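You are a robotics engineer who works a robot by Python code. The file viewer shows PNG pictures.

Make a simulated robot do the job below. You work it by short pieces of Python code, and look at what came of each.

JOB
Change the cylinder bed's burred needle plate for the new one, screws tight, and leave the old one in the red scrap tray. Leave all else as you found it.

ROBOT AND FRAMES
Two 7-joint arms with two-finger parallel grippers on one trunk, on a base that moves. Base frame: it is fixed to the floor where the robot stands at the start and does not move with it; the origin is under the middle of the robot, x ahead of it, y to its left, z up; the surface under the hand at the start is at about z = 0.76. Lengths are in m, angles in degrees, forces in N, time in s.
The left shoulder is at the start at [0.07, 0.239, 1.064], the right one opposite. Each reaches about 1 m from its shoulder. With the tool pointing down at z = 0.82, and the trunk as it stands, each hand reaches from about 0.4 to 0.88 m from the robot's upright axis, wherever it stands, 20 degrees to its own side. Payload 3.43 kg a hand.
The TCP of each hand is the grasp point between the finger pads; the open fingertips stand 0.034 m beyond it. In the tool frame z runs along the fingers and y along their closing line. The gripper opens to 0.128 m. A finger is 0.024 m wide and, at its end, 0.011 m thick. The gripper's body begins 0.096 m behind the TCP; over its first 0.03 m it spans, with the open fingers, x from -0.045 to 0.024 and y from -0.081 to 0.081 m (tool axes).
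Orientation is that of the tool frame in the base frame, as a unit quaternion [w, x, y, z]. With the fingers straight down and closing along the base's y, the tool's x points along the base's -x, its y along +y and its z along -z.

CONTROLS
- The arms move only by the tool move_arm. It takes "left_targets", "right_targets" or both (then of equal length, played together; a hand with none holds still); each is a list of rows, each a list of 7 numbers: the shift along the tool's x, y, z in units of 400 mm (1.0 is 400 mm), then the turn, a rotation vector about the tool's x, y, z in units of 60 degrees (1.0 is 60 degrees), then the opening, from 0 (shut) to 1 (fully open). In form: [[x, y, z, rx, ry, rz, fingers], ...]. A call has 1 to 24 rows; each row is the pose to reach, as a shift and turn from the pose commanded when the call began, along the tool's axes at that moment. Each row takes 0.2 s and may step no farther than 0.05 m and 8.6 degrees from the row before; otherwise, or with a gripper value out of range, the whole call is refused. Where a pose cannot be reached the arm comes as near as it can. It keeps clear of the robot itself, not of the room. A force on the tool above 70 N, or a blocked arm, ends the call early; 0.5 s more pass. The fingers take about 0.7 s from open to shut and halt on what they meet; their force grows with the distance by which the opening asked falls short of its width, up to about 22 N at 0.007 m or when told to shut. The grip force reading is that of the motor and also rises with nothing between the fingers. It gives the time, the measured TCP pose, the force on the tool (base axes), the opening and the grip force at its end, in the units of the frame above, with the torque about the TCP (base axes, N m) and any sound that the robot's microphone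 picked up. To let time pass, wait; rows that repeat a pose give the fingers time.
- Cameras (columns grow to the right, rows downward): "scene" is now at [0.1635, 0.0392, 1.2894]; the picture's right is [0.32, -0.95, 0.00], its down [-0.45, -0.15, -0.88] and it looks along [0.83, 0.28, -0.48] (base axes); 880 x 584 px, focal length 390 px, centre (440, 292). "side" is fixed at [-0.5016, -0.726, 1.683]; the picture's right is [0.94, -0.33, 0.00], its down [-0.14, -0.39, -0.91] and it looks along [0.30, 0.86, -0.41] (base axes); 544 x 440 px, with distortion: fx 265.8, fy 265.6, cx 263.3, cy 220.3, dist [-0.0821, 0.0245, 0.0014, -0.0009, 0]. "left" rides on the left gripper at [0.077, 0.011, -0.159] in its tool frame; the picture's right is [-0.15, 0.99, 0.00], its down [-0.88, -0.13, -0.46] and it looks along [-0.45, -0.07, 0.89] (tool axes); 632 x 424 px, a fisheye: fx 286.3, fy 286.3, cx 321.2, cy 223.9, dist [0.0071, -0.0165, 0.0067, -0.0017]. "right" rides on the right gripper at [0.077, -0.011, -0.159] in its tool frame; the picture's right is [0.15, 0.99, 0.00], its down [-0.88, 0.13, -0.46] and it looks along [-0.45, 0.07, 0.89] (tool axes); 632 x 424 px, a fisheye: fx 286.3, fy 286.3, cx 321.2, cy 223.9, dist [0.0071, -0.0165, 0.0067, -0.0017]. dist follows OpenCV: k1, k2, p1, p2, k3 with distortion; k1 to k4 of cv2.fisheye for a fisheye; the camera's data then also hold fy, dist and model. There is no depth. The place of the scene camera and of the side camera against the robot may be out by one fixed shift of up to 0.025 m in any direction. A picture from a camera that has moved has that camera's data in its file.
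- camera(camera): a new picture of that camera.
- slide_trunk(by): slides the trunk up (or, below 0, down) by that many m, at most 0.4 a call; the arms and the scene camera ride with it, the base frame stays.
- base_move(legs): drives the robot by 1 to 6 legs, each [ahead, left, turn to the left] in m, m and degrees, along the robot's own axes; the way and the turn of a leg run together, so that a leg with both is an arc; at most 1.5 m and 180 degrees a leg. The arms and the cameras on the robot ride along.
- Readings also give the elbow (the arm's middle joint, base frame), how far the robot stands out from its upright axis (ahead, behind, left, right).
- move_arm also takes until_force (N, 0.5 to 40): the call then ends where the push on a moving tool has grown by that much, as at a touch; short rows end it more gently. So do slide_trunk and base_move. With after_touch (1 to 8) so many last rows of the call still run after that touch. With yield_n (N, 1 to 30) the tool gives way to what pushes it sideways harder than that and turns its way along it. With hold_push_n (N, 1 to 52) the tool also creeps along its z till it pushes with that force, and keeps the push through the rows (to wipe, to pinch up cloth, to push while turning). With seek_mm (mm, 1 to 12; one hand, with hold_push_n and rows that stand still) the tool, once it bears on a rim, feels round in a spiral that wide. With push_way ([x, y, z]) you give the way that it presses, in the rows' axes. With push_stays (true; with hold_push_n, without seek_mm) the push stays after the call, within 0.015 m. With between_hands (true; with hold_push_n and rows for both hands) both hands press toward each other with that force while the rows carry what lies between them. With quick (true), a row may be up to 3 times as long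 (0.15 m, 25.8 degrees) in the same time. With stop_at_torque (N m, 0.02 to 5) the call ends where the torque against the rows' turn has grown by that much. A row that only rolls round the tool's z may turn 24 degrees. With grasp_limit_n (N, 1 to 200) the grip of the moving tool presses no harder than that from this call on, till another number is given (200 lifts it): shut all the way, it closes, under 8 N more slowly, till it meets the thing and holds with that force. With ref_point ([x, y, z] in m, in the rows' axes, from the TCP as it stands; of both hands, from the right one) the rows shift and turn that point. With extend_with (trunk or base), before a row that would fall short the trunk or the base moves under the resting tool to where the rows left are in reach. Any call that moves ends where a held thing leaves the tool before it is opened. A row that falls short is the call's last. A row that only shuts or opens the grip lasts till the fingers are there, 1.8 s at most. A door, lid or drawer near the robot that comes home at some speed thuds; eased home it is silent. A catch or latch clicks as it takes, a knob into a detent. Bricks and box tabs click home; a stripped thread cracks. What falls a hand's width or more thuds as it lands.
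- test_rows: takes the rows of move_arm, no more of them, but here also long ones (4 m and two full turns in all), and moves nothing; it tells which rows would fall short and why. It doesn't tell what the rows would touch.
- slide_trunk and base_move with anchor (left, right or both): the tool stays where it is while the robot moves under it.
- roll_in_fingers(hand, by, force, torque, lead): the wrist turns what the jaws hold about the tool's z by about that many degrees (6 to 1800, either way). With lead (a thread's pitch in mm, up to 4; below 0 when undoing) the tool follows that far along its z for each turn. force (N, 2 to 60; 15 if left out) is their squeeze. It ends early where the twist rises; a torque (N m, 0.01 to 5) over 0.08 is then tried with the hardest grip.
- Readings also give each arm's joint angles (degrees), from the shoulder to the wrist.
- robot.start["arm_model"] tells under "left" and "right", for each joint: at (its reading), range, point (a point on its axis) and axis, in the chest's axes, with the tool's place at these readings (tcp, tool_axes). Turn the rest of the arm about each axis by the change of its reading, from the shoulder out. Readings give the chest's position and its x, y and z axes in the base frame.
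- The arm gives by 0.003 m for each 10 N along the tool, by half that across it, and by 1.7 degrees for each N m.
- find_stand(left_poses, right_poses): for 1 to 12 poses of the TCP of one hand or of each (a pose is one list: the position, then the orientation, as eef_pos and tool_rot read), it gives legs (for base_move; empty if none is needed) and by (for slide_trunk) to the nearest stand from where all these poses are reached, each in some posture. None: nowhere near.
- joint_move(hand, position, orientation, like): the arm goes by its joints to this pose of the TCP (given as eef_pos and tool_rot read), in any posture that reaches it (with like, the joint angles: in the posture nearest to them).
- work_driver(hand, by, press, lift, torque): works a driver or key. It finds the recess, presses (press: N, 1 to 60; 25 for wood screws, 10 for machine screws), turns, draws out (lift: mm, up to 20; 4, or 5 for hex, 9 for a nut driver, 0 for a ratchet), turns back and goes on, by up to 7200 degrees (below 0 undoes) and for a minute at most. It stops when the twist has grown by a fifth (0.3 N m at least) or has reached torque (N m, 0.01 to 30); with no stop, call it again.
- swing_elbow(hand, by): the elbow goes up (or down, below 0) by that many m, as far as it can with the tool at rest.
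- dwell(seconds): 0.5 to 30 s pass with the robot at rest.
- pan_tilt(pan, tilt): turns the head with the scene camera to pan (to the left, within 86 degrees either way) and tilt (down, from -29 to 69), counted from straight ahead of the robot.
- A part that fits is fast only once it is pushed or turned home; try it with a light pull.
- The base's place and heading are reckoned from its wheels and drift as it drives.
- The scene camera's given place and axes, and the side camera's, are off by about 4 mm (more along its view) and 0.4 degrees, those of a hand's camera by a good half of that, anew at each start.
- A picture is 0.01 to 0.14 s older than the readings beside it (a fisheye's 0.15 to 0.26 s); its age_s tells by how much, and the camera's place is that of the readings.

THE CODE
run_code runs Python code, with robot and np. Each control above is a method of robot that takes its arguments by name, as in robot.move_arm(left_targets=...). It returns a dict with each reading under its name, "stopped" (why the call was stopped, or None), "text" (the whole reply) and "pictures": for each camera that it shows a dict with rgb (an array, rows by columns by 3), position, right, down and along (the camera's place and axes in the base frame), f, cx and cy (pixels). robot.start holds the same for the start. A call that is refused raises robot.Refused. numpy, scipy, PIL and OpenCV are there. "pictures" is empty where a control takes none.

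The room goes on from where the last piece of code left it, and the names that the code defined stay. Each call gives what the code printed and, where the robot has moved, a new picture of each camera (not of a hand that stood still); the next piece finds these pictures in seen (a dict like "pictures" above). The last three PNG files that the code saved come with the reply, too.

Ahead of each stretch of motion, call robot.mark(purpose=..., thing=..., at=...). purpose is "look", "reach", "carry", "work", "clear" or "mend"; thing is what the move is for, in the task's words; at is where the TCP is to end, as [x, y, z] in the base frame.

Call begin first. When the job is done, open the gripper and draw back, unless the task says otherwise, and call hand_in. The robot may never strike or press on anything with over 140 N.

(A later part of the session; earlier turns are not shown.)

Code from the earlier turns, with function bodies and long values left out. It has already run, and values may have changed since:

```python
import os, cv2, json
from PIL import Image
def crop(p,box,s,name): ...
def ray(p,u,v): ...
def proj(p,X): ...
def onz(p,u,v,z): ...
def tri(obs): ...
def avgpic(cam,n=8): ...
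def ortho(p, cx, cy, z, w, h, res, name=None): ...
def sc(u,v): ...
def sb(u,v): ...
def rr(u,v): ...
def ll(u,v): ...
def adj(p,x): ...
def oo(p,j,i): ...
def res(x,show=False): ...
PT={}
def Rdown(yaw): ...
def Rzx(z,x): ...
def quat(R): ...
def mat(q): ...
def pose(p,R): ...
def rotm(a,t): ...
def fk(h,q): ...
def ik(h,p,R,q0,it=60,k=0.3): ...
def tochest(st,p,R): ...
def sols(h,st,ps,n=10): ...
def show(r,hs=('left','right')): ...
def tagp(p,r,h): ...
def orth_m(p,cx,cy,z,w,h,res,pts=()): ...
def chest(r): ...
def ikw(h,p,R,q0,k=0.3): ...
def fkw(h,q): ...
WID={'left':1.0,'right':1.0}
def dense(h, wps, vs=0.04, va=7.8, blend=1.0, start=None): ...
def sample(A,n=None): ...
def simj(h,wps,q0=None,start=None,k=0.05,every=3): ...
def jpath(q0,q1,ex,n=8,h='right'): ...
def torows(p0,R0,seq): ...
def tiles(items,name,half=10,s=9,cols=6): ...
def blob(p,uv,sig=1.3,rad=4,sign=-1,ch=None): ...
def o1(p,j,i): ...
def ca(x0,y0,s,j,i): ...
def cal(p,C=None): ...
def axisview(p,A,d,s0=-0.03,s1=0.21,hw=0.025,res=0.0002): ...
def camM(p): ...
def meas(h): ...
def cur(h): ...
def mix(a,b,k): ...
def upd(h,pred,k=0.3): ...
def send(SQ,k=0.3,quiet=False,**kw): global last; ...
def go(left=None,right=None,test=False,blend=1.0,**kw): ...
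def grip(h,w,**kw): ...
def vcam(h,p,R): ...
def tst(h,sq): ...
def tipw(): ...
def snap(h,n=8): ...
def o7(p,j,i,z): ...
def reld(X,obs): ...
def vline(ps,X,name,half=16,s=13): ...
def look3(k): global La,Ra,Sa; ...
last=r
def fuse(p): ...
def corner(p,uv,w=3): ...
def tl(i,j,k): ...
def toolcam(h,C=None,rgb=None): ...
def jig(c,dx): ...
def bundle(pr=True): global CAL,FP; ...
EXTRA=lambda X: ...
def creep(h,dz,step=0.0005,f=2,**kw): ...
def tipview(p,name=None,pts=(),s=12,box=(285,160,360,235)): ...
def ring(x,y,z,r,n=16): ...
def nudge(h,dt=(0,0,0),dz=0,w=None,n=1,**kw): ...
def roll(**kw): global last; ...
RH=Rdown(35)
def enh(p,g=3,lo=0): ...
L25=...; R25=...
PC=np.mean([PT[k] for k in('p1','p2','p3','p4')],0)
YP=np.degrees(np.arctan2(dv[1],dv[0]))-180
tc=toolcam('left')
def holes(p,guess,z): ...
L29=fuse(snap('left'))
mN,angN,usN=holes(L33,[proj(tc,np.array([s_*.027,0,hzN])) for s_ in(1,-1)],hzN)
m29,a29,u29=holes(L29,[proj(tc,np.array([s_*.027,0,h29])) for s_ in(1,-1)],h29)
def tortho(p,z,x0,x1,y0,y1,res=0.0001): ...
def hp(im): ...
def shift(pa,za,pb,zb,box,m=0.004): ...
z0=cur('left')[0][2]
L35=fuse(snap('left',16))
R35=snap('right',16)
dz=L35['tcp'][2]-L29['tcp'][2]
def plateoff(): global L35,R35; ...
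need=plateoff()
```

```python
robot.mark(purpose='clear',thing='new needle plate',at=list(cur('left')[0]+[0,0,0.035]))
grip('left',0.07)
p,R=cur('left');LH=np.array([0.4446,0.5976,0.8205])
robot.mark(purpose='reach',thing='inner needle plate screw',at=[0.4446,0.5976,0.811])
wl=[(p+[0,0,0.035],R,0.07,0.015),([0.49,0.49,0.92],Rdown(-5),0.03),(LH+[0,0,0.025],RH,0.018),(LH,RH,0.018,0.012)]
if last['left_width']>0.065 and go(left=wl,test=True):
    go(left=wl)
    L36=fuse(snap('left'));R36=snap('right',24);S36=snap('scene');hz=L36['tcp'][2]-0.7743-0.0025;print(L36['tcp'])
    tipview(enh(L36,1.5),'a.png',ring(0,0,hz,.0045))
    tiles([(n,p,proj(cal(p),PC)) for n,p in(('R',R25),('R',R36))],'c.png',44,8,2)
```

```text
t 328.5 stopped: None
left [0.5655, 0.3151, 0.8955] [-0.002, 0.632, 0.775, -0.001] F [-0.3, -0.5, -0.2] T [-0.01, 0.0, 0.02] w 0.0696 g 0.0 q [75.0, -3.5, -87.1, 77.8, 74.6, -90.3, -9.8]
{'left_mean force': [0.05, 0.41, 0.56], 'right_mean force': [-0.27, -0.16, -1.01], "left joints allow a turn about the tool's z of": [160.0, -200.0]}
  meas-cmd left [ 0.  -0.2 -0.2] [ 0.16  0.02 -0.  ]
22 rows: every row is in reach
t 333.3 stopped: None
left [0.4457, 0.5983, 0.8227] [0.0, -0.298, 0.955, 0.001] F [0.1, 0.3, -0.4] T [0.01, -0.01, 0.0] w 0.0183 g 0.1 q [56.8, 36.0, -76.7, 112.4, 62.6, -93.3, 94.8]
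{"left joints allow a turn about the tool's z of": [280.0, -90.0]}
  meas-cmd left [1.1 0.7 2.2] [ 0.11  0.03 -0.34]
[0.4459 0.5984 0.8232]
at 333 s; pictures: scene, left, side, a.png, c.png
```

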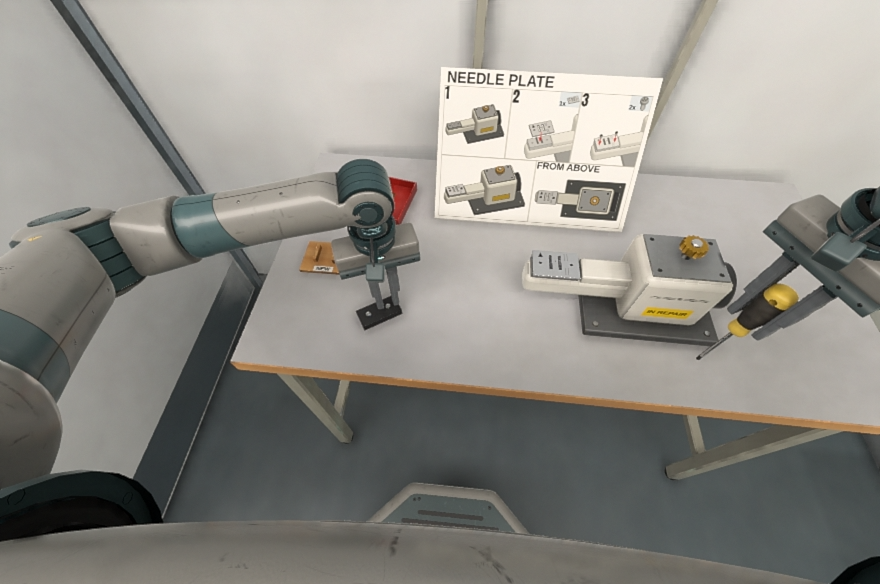

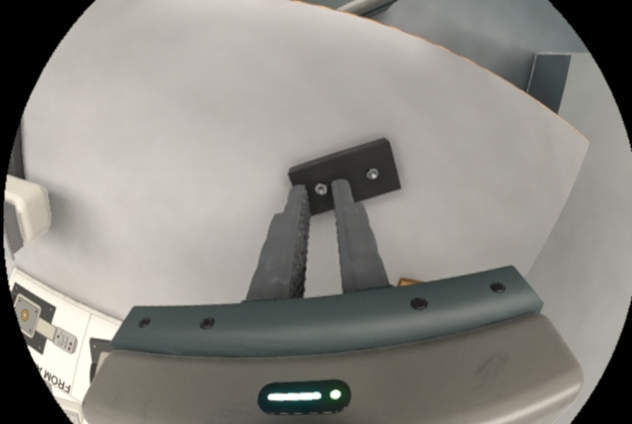

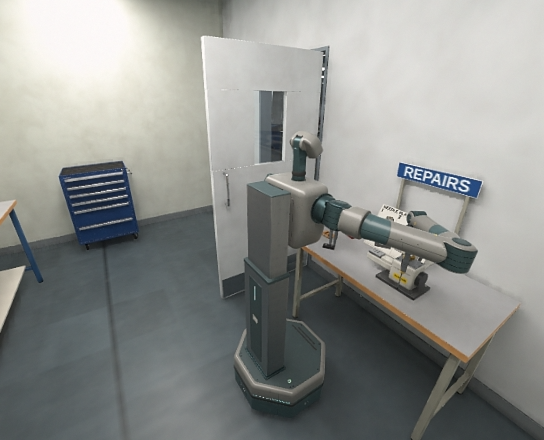

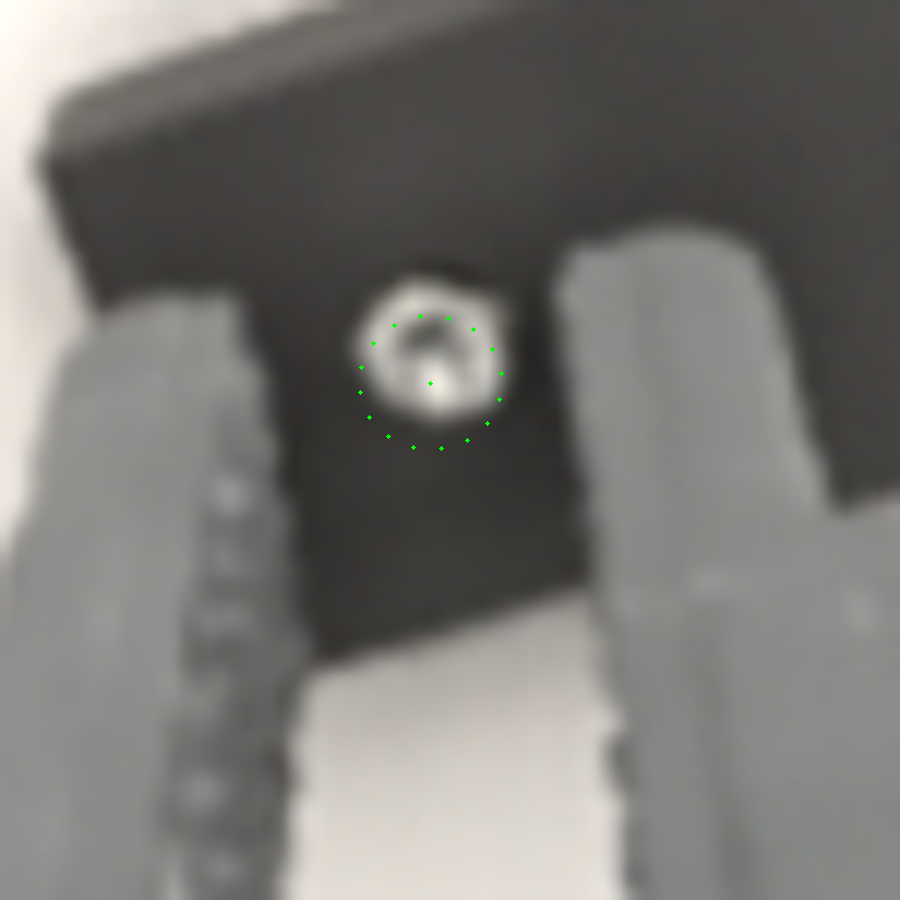

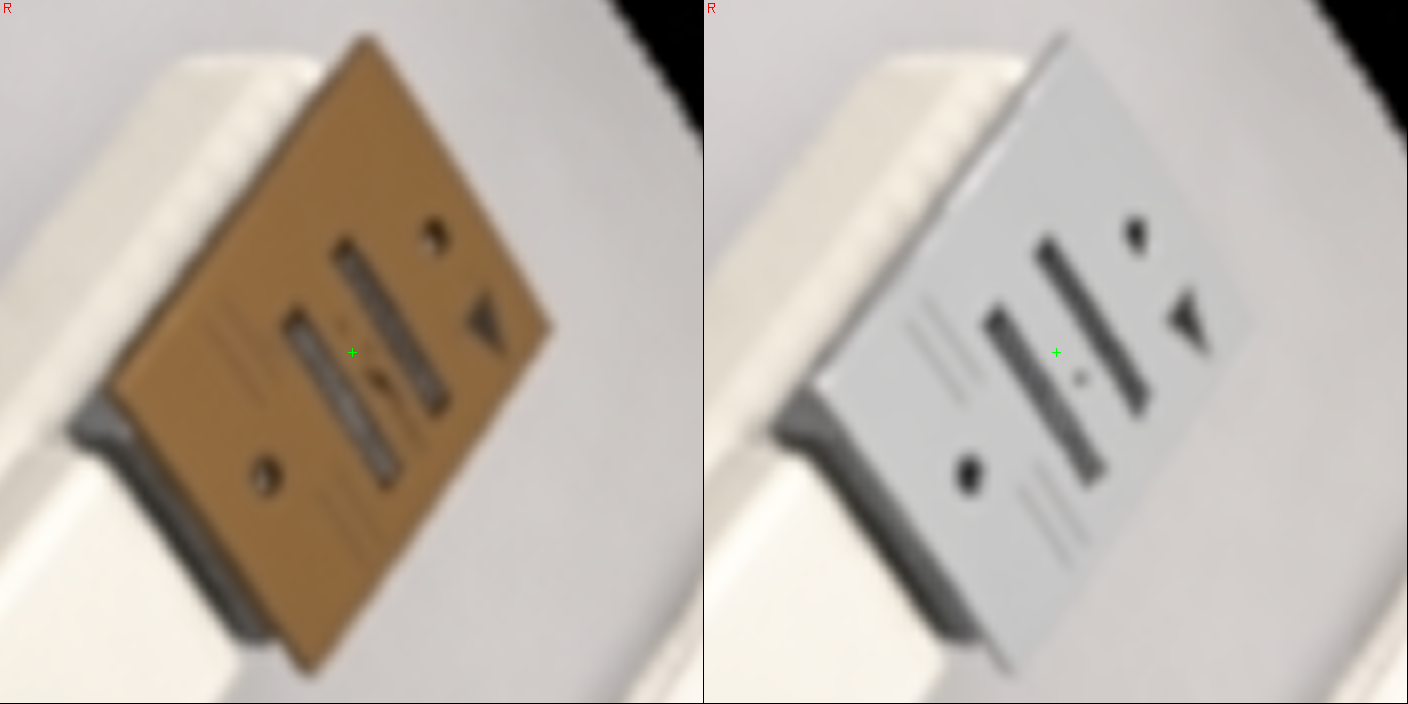

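```python
X=onz(tc,*ca(285,160,12,433,351),hz);print(X)
nudge('left',(X[0],X[1],0),-0.008,n=3)
L37=fuse(snap('left'));hz=L37['tcp'][2]-0.7743-0.0025
def headpx(p,z): 
    u=blob(p,proj(tc,np.array([0,0,z])),4.5,5,1);X=onz(tc,*u,z);print('head',u,X*1000);return X
X=headpx(L37,hz);tipview(enh(L37,1.5),'b.png',ring(X[0],X[1],hz,.0045))
p,R=cur('left');D=R@[X[0],X[1],0]
if np.hypot(X[0],X[1])<0.002:
    send({'left':[(p+D*min(1,(i+1)/2)+[0,0,-0.0007*(i+1)],R,WID['left']) for i in range(11)]},until_force=2)
    L38=fuse(snap('left'));print(L38['tcp']);X=headpx(L38,0.0337);tipview(enh(L38,1.5),'a.png',ring(0,0,.0337,.0045))
```

```text
[0.0021 0.0005 0.0464]
t 334.2 stopped: None
left [0.4437, 0.5977, 0.8139] [0.001, -0.297, 0.955, 0.001] F [0.4, 0.2, 0.0] T [0.0, 0.0, -0.01] w 0.0183 g 0.0 q [56.0, 36.0, -77.0, 112.3, 61.7, -92.7, 94.8]
{"left joints allow a turn about the tool's z of": [280.0, -90.0]}
  meas-cmd left [0.8 0.7 0.7] [ 0.11 -0.09 -0.35]
head [320.6108 197.0747] [-1.0959  0.0237 37.6769]
t 336.4 stopped: stopped in row 8 (left hand): the force on the tool changed by as much as was asked; the commanded pose now lies on the row's line, as far along as the tool got
left [0.4438, 0.5981, 0.8101] [0.0, -0.297, 0.955, 0.001] F [0.1, -1.0, -1.0] T [-0.02, 0.01, 0.0] w 0.0183 g 0.0 q [55.7, 36.0, -77.1, 111.8, 61.4, -92.3, 94.4]
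{"left joints allow a turn about the tool's z of": [280.0, -90.0], 'stopped in row 8 (left hand)': "the force on the tool changed by as much as was asked; the commanded pose now lies on the row's line, as far along as the tool got"}
  meas-cmd left [-0.3  0.2  4.4] [ 0.04  0.05 -0.24]
[0.4442 0.5979 0.8108]
head [319.7127 198.4929] [-0.51   -0.5275 33.7   ]
at 336 s; pictures: scene, left, side, b.png, a.png
```

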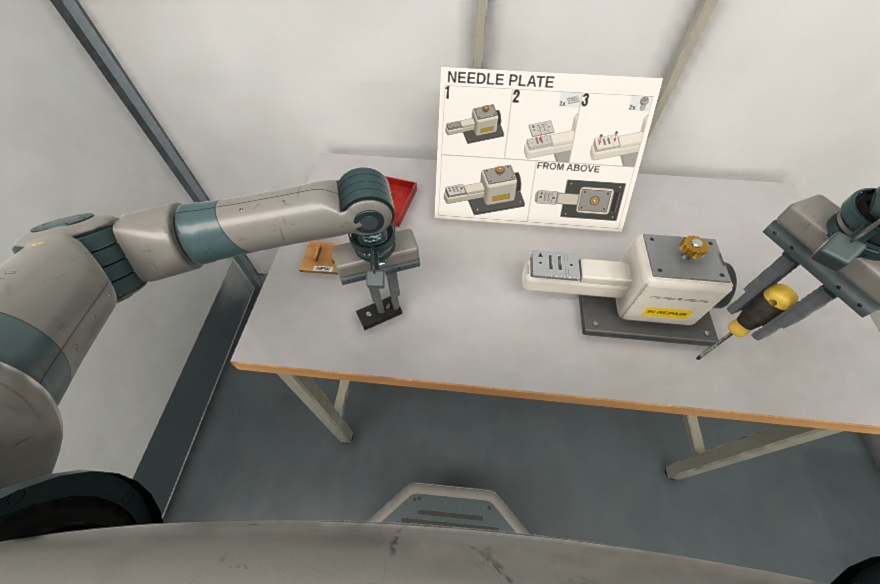

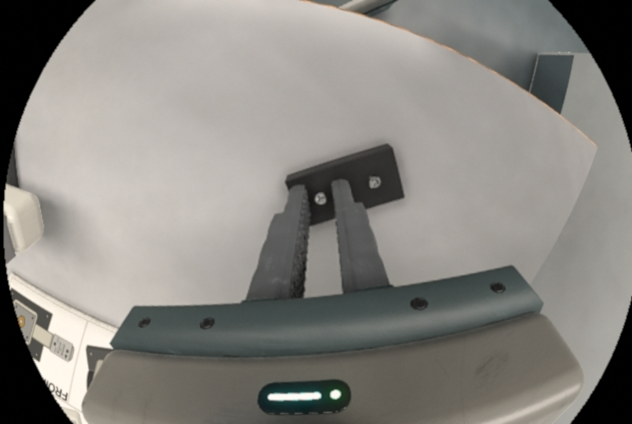

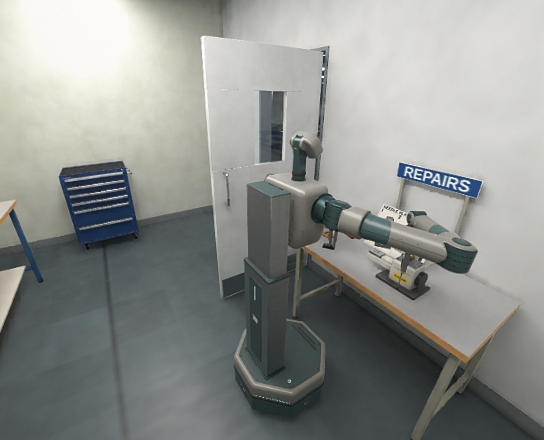

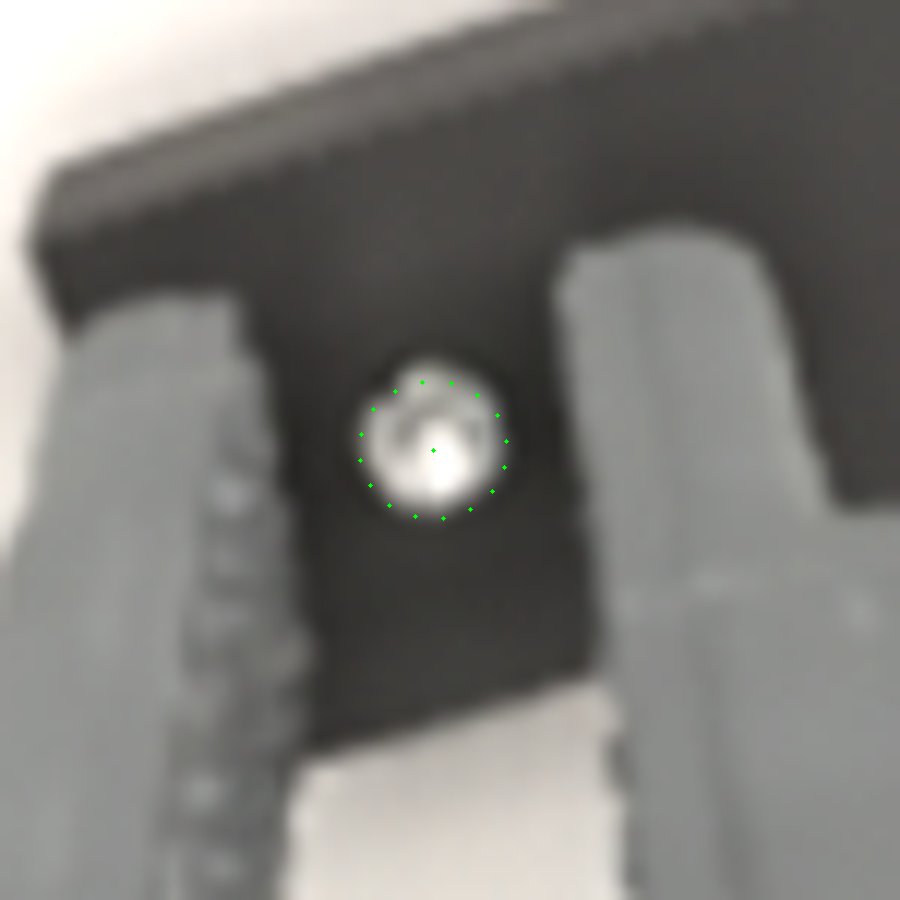

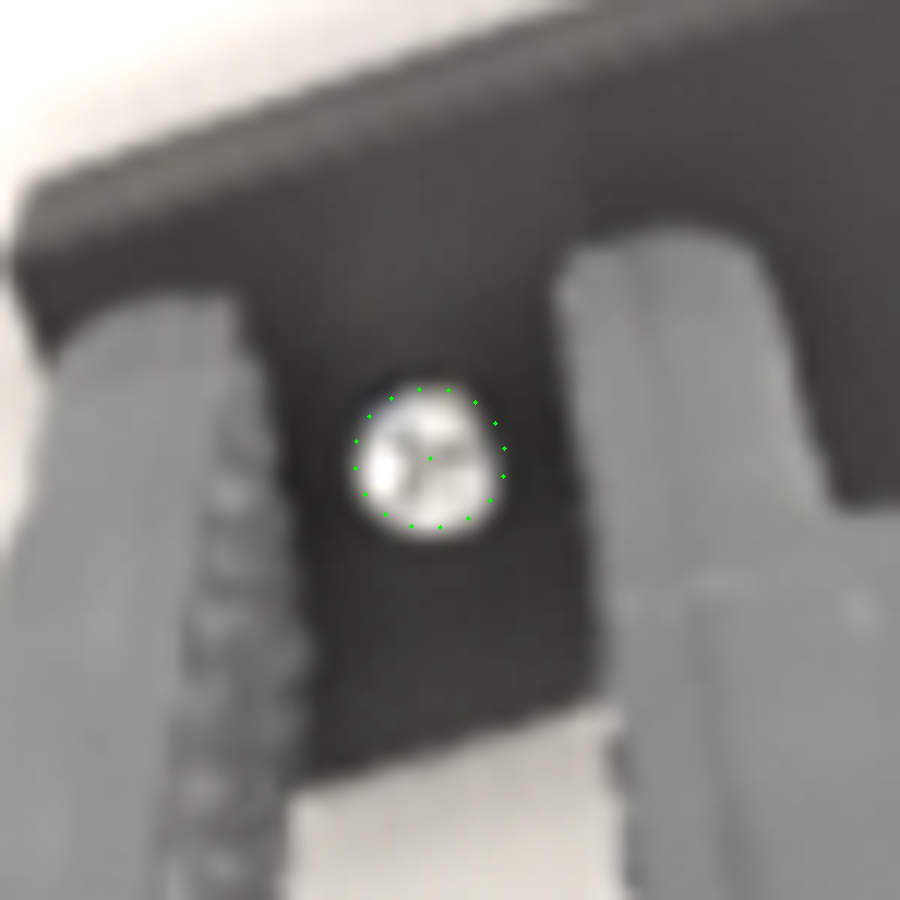

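```python
grip('left',0,grasp_limit_n=15)
L39=fuse(snap('left'))
p,R=cur('left');RI=Rdown(84);HA=np.array([0.5708,0.2890,0.9028+0.017])
robot.mark(purpose='carry',thing='inner needle plate screw',at=[*HA[:2],0.907])
wl=[(p+[0,0,0.012],R,0,0.004),(p+[0,0,0.04],R,0,0.015),([0.50,0.47,0.935],Rdown(62),0,0.025),(HA+[-0.004,0.015,0.02],RI,0,0.025),(HA,RI,0,0.01)]
def holeview(p,hz,name='a.png',g=1.2):
    Image.fromarray(np.hstack([tipview(enh(p,g),None,x,s=18,box=(302,175,342,215)) for x in([],ring(0,0,0.0337,.0045)+ring(0,0,hz,.0027,8))])).save(name)
if 0.0075<last['left_width']<0.0095 and go(left=wl,test=True):
    go(left=wl)
    L40=fuse(snap('left',20));R40=snap('right',16);hz=L40['tcp'][2]-0.8665;print(L40['tcp'])
    holeview(L40,hz);tipview(L40,'b.png',[],s=7,box=(250,135,390,275))
    tiles([(n,p,proj(cal(p),PT['sA'])) for n,p in(('R',R36),('R',R40))],'c.png',30,10,2)
```

```text
t 337.3 stopped: None
left [0.4443, 0.5976, 0.8103] [0.0, -0.297, 0.955, -0.001] F [-0.1, -0.3, 2.6] T [-0.01, -0.03, -0.01] w 0.0081 g 15.9 q [55.7, 36.0, -77.0, 111.7, 61.5, -92.1, 94.2]
{'left_mean force': [-0.06, 0.13, 0.87], 'right_mean force': [0.06, 0.15, -0.61], "left joints allow a turn about the tool's z of": [280.0, -90.0]}
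  meas-cmd left [ 0.5 -0.5  0.2] [-0.22 -0.07  0.  ]
24 rows: every row is in reach
t 342.3 stopped: None
left [0.5716, 0.2878, 0.9213] [0.002, -0.668, 0.744, -0.001] F [0.1, -1.1, 0.7] T [0.0, 0.0, -0.02] w 0.0081 g 16.0 q [73.2, -7.5, -80.5, 74.6, 70.3, -96.1, 151.2]
{"left joints allow a turn about the tool's z of": [320.0, -20.0]}
  meas-cmd left [ 0.8 -1.2  1.5] [ 0.07 -0.25 -0.16]
[0.5718 0.2881 0.9215]
at 342 s; pictures: scene, left, side, a.png, b.png, c.png
```

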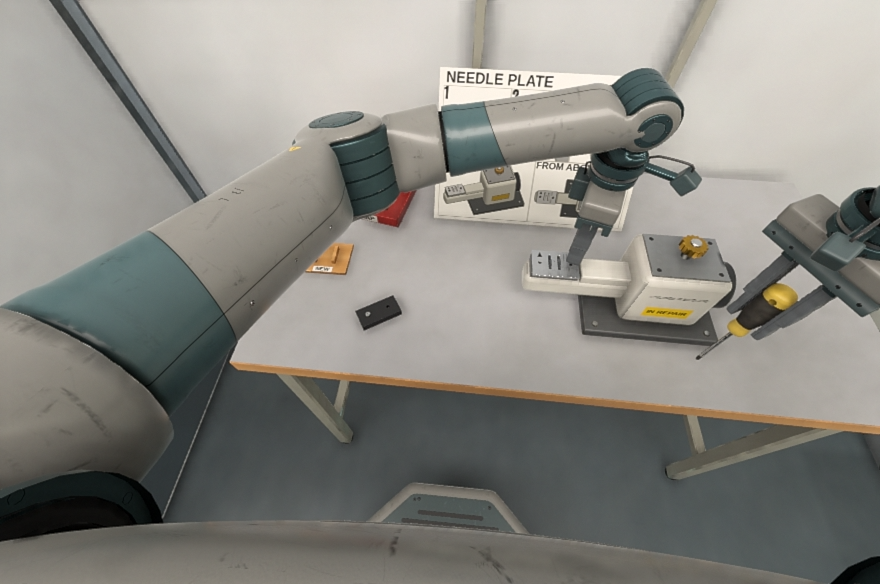

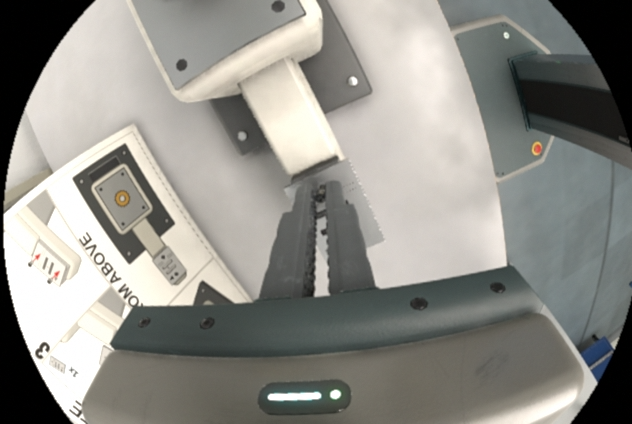

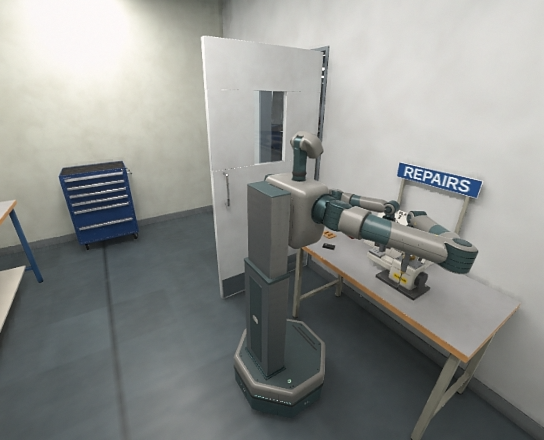

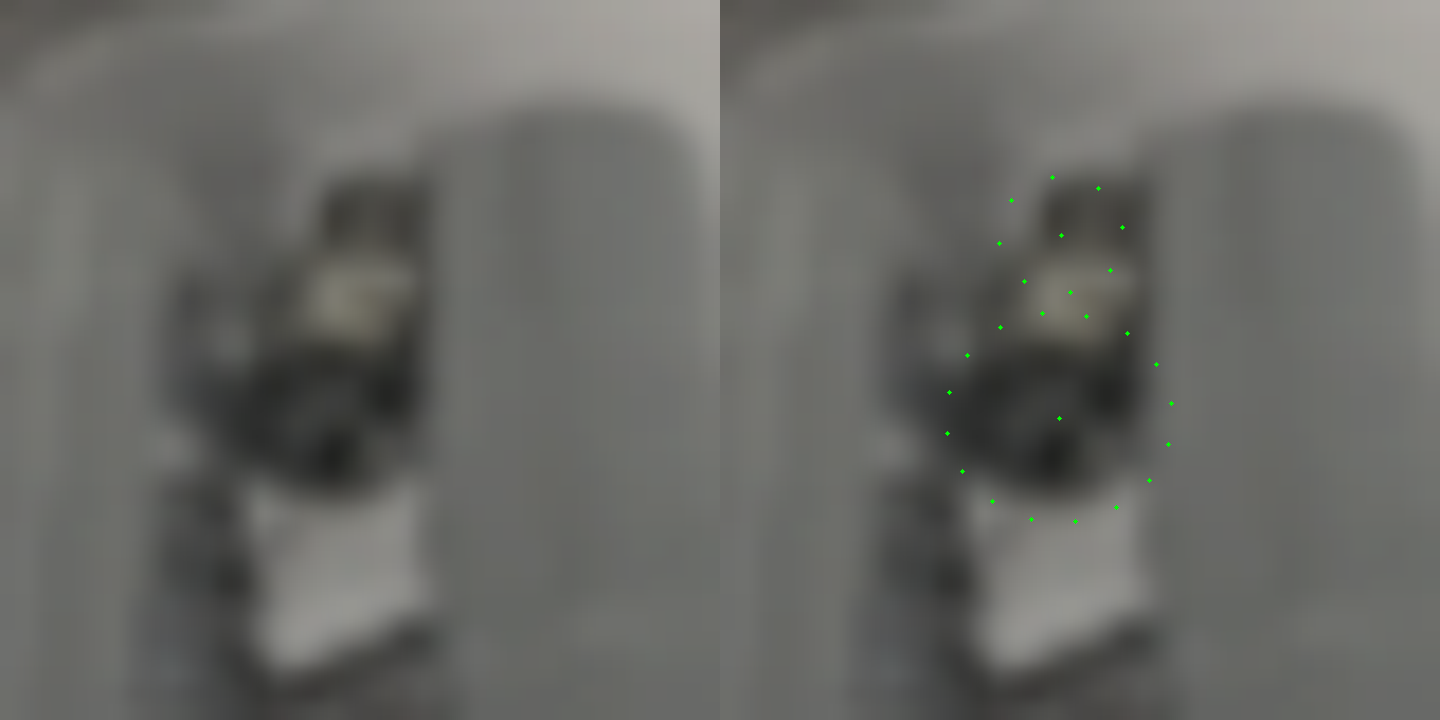

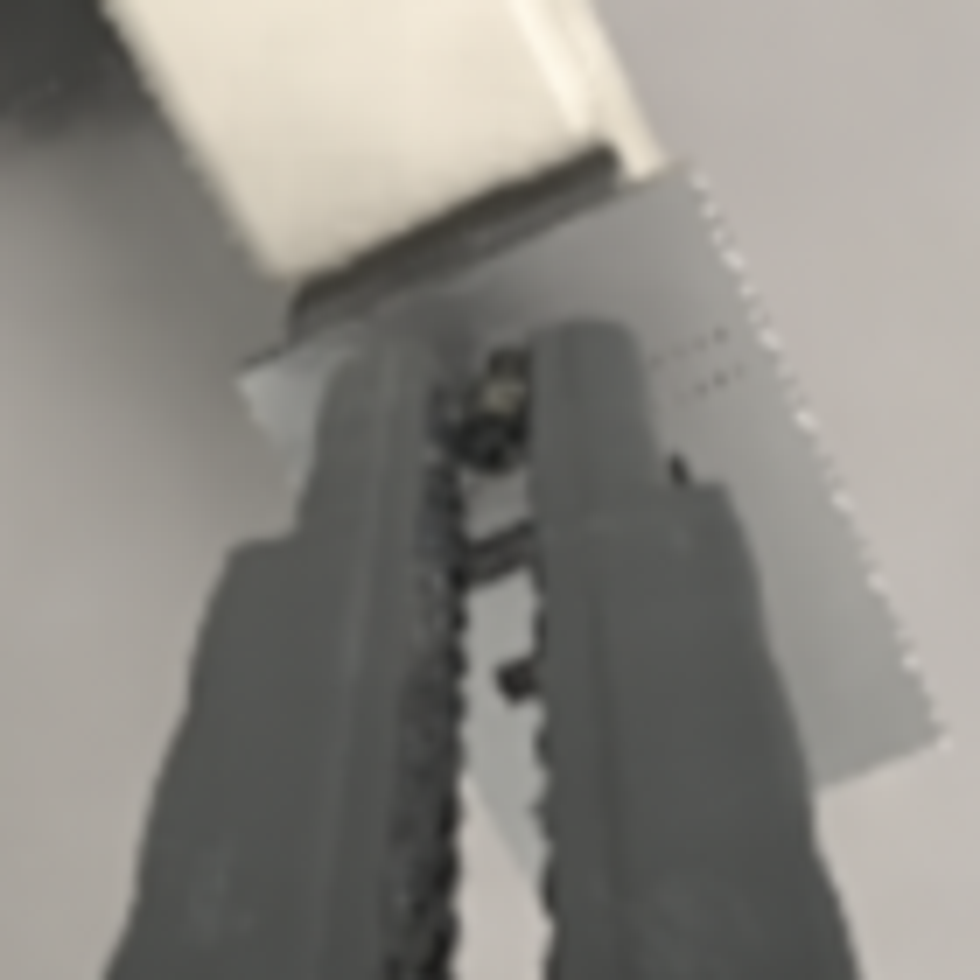

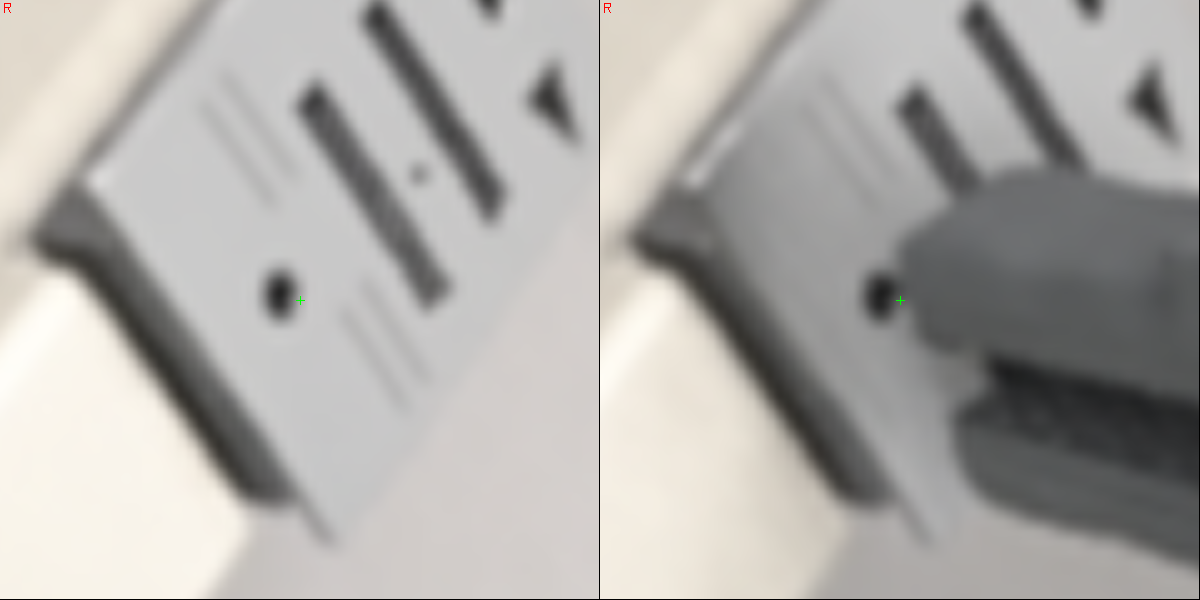

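```python
Image.fromarray(np.hstack([tipview(enh(p,g),None,ring(0,0,0.0337,.0045),s=14,box=(308,178,334,212)) for p,g in((L25,2),(L38,1.5),(L39,2),(L40,2))])).save('a.png')
cs=[onz(tc,*ca(250,135,7,*ji),hz) for ji in((236,379),(691,165),(951,741))];print(np.array(cs)*1000)
e1=cs[1]-cs[0];e2=cs[2]-cs[1];print(np.linalg.norm(e1),np.linalg.norm(e2));print('hole from corners',((cs[0]+cs[1])/2+e2/np.linalg.norm(e2)*0.013)*1000)
print('hole from pose',L40['R'].T@(np.array([0.5708,0.2889,0.8665])-L40['tcp'])*1000)
im=tortho(enh(L40,1.5),hz,-0.08,0.03,-0.04,0.06,0.00012);cv2.drawMarker(im,(333,250),(0,255,0),cv2.MARKER_CROSS,12,1);Image.fromarray(im).save('b.png')
```

```text
[[  3.4379 -29.1716  55.0122]
 [ 20.6826  24.3193  55.0122]
 [-55.8583  49.0802  55.0122]]
0.05620193800085806 0.08044636154607854
hole from corners [-0.3086  1.5752 55.0122]
hole from pose [-0.7195  1.2751 55.0075]
at 342 s; pictures: a.png, b.png
```

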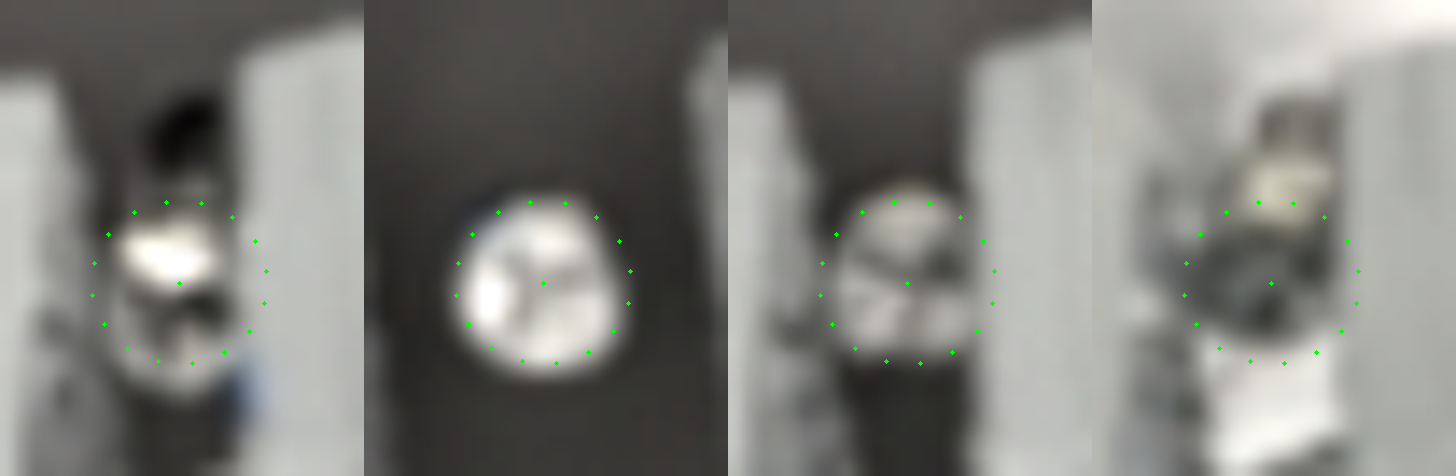

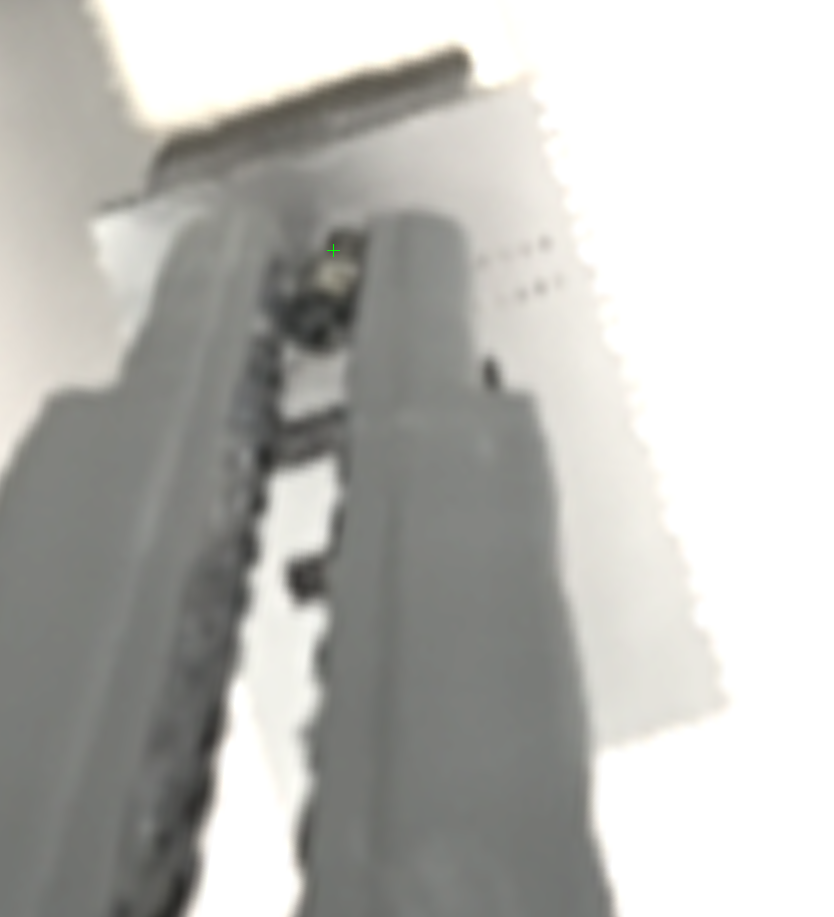

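```python
SC=np.array([0.0007,0.0]);H0=np.array([-0.0003,0.0015]);hz0=hz
nudge('left',(*(H0-SC),0),-0.007,n=3)
def rel(pref,zref,boxes):
    global Lx
    Lx=fuse(snap('left',16));z=Lx['tcp'][2]-0.8665
    out=[shift(pref,zref+dz_,Lx,z+dz_,b) for b,dz_ in boxes];print('z',Lx['tcp'],z,out);holeview(Lx,z);return np.mean([o[0] for o in out],0)/1000
BXA=[((0.008,0.035,0.008,0.035),0.001),((-0.005,0.02,-0.035,-0.018),0.001)]
sh=rel(L40,hz0,BXA);print('need',(H0+sh-SC)*1000)
```

```text
t 343.3 stopped: None
left [0.5706, 0.2899, 0.9128] [0.002, -0.672, 0.741, -0.002] F [-0.3, 0.1, 0.1] T [-0.05, 0.03, -0.01] w 0.0081 g 15.8 q [72.5, -7.2, -80.8, 74.9, 69.8, -95.7, 151.7]
{"left joints allow a turn about the tool's z of": [320.0, -20.0]}
  meas-cmd left [ 0.9  0.1 -0.4] [-0.04 -0.25  0.46]
z [0.5698 0.2905 0.9131] 0.04655743417937375 [(array([ 0.4, -0.7]), np.float32(0.91)), (array([ 0.7, -0.4]), np.float32(0.87))]
need [-0.45  0.95]
at 343 s; pictures: scene, left, side, a.png
```

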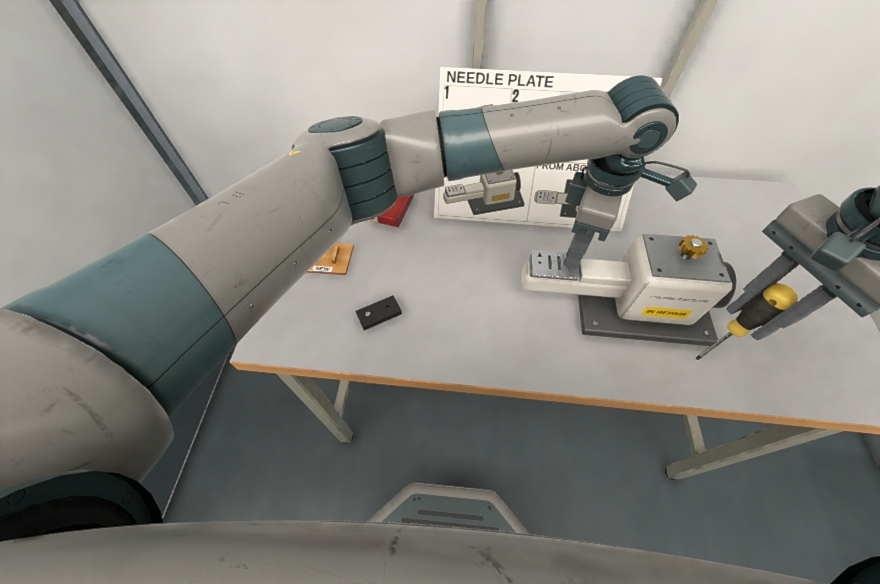

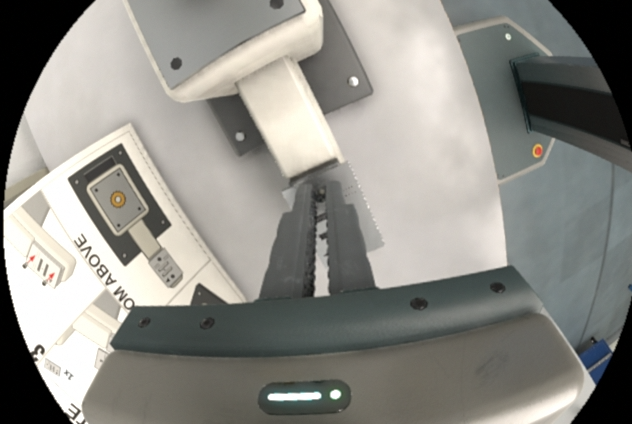

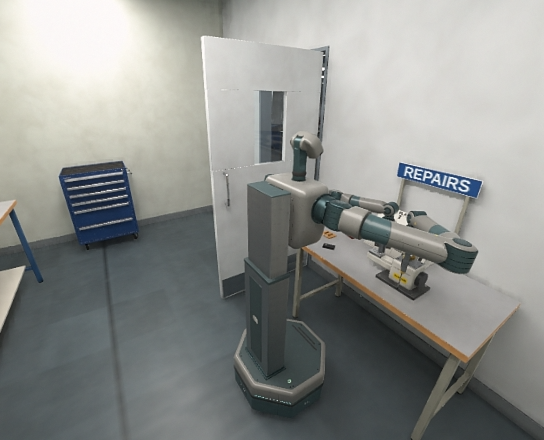

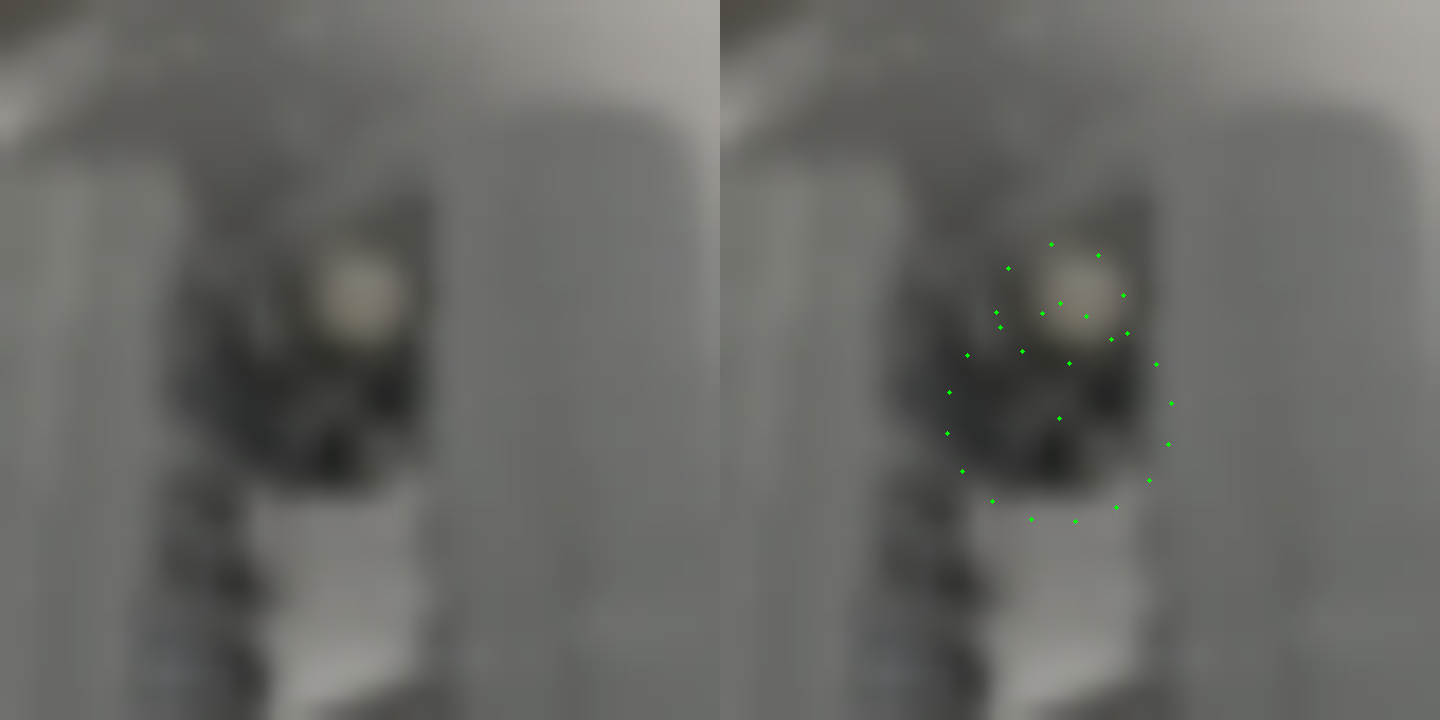

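```python
def outline(p,z,hole,which,name='b.png',res=0.0001,g=1.3):
    # plate-aligned view in the tool frame; the hole is assumed at 'hole'
    v=(p['R'].T@[np.cos(np.radians(YP+180)),np.sin(np.radians(YP+180)),0])[:2];v/=np.linalg.norm(v);u=np.array([-v[1],v[0]])
    c0=np.array(hole)+v*(0.027 if which=='A' else -0.027)
    Aa,B=np.meshgrid(np.arange(-.05,.05,res),np.arange(-.036,.036,res));XY=c0+Aa.reshape(-1,1)*v+B.reshape(-1,1)*u
    uv=proj(tc,np.c_[XY,np.full(len(XY),z)]).astype(np.float32);im=cv2.remap(enh(p,g)['rgb'],uv[:,0].reshape(Aa.shape),uv[:,1].reshape(Aa.shape),cv2.INTER_CUBIC)
    for j in(100,900): im[80:640:6,j]=[0,255,0]
    for i in(80,640): im[i,100:900:6]=[0,255,0]
    for j in(230,770): cv2.drawMarker(im,(j,360),(0,255,0),cv2.MARKER_CROSS,9,1)
    print('picture right in tool',v,'down',u)
    if name:Image.fromarray(im).save(name)
    return im
Image.fromarray(np.vstack([outline(L40,hz0,H0,'A',None,g=1.1),outline(Lx,Lx['tcp'][2]-0.8665+0.0005,SC,'A',None,g=1.1)])).save('b.png')
```

```text
picture right in tool [-0.9534  0.3016] down [-0.3016 -0.9534]
picture right in tool [-0.9562  0.2926] down [-0.2926 -0.9562]
at 343 s; pictures: b.png
```

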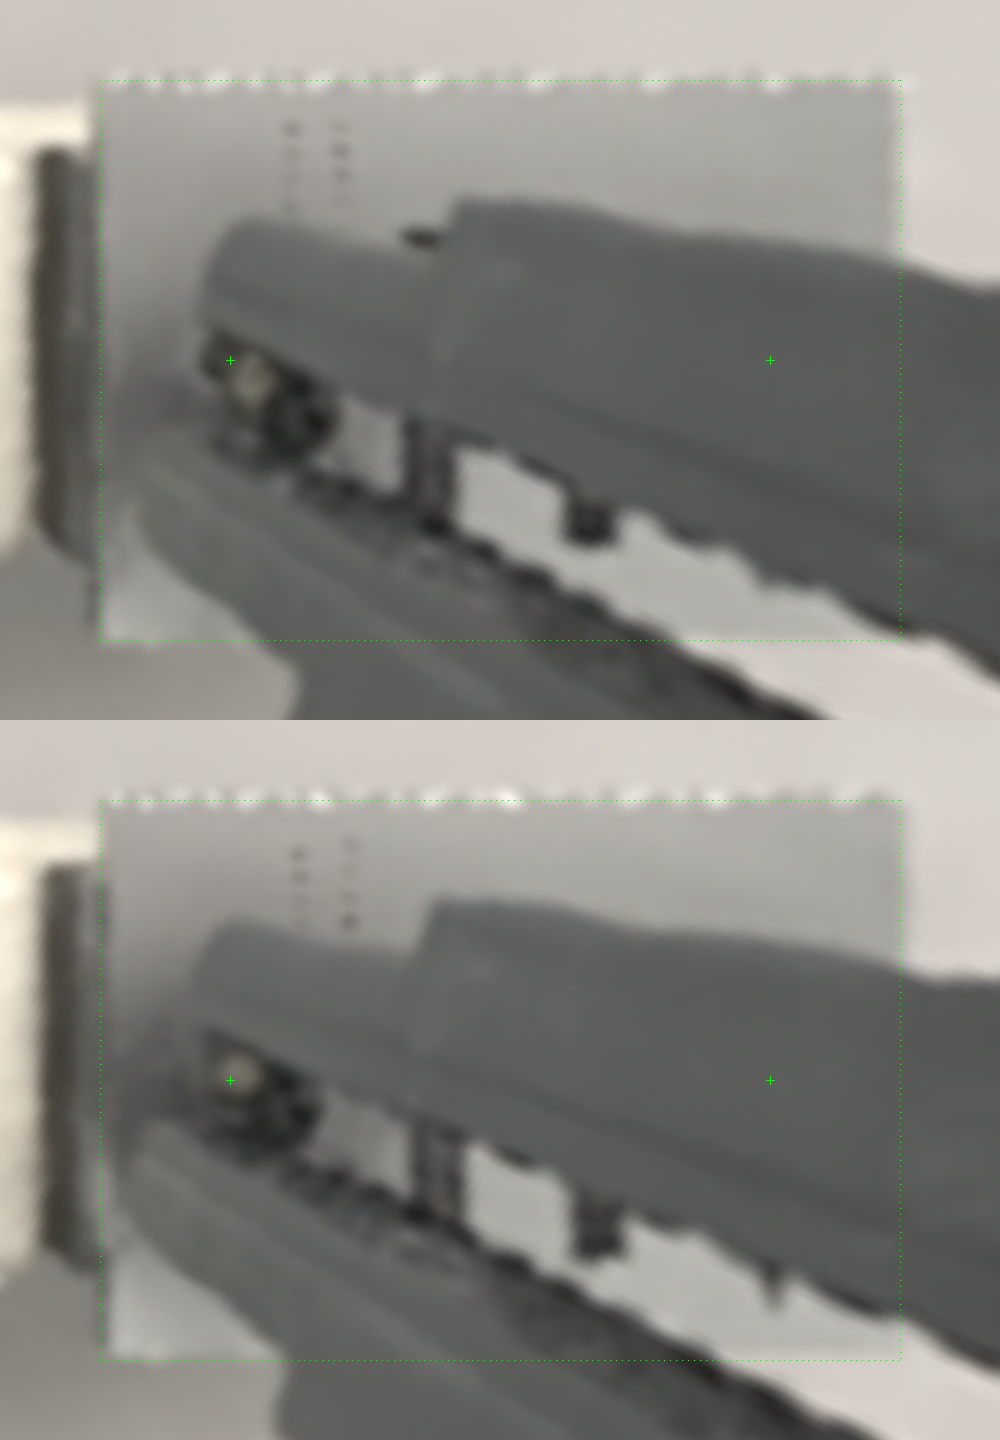

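```python
def slant(dt,dz,step=0.0006,f=2,k=2):
    p,R=cur('left');D=R@[dt[0],dt[1],0];n=int(round(-dz/step))
    return send({'left':[(p+D*min(1,(i+1)/k)+[0,0,dz*(i+1)/n],R,WID['left']) for i in range(n)]},until_force=f)
slant((-0.0004,0.0005),-0.0096)
L41=fuse(snap('left',16));print(L41['tcp']);z=L41['tcp'][2]-0.8665
holeview(L41,z,g=1.8);outline(L41,z,SC,'A',g=1.1);
```

```text
t 345.9 stopped: stopped in row 11 (left hand): the force on the tool changed by as much as was asked; the commanded pose now lies on the row's line, as far along as the tool got
left [0.5703, 0.2907, 0.9068] [0.002, -0.672, 0.741, -0.002] F [-0.4, 0.3, 0.2] T [0.01, -0.06, 0.05] w 0.0081 g 15.9 q [72.1, -7.3, -81.1, 74.5, 69.3, -95.4, 151.5]
{"left joints allow a turn about the tool's z of": [320.0, -20.0], 'stopped in row 11 (left hand)': "the force on the tool changed by as much as was asked; the commanded pose now lies on the row's line, as far along as the tool got"}
  meas-cmd left [0.8 0.4 3.3] [-0.03 -0.17  0.32]
[0.5702 0.2908 0.9075]
picture right in tool [-0.9564  0.2919] down [-0.2919 -0.9564]
at 346 s; pictures: scene, left, side, a.png, b.png
```

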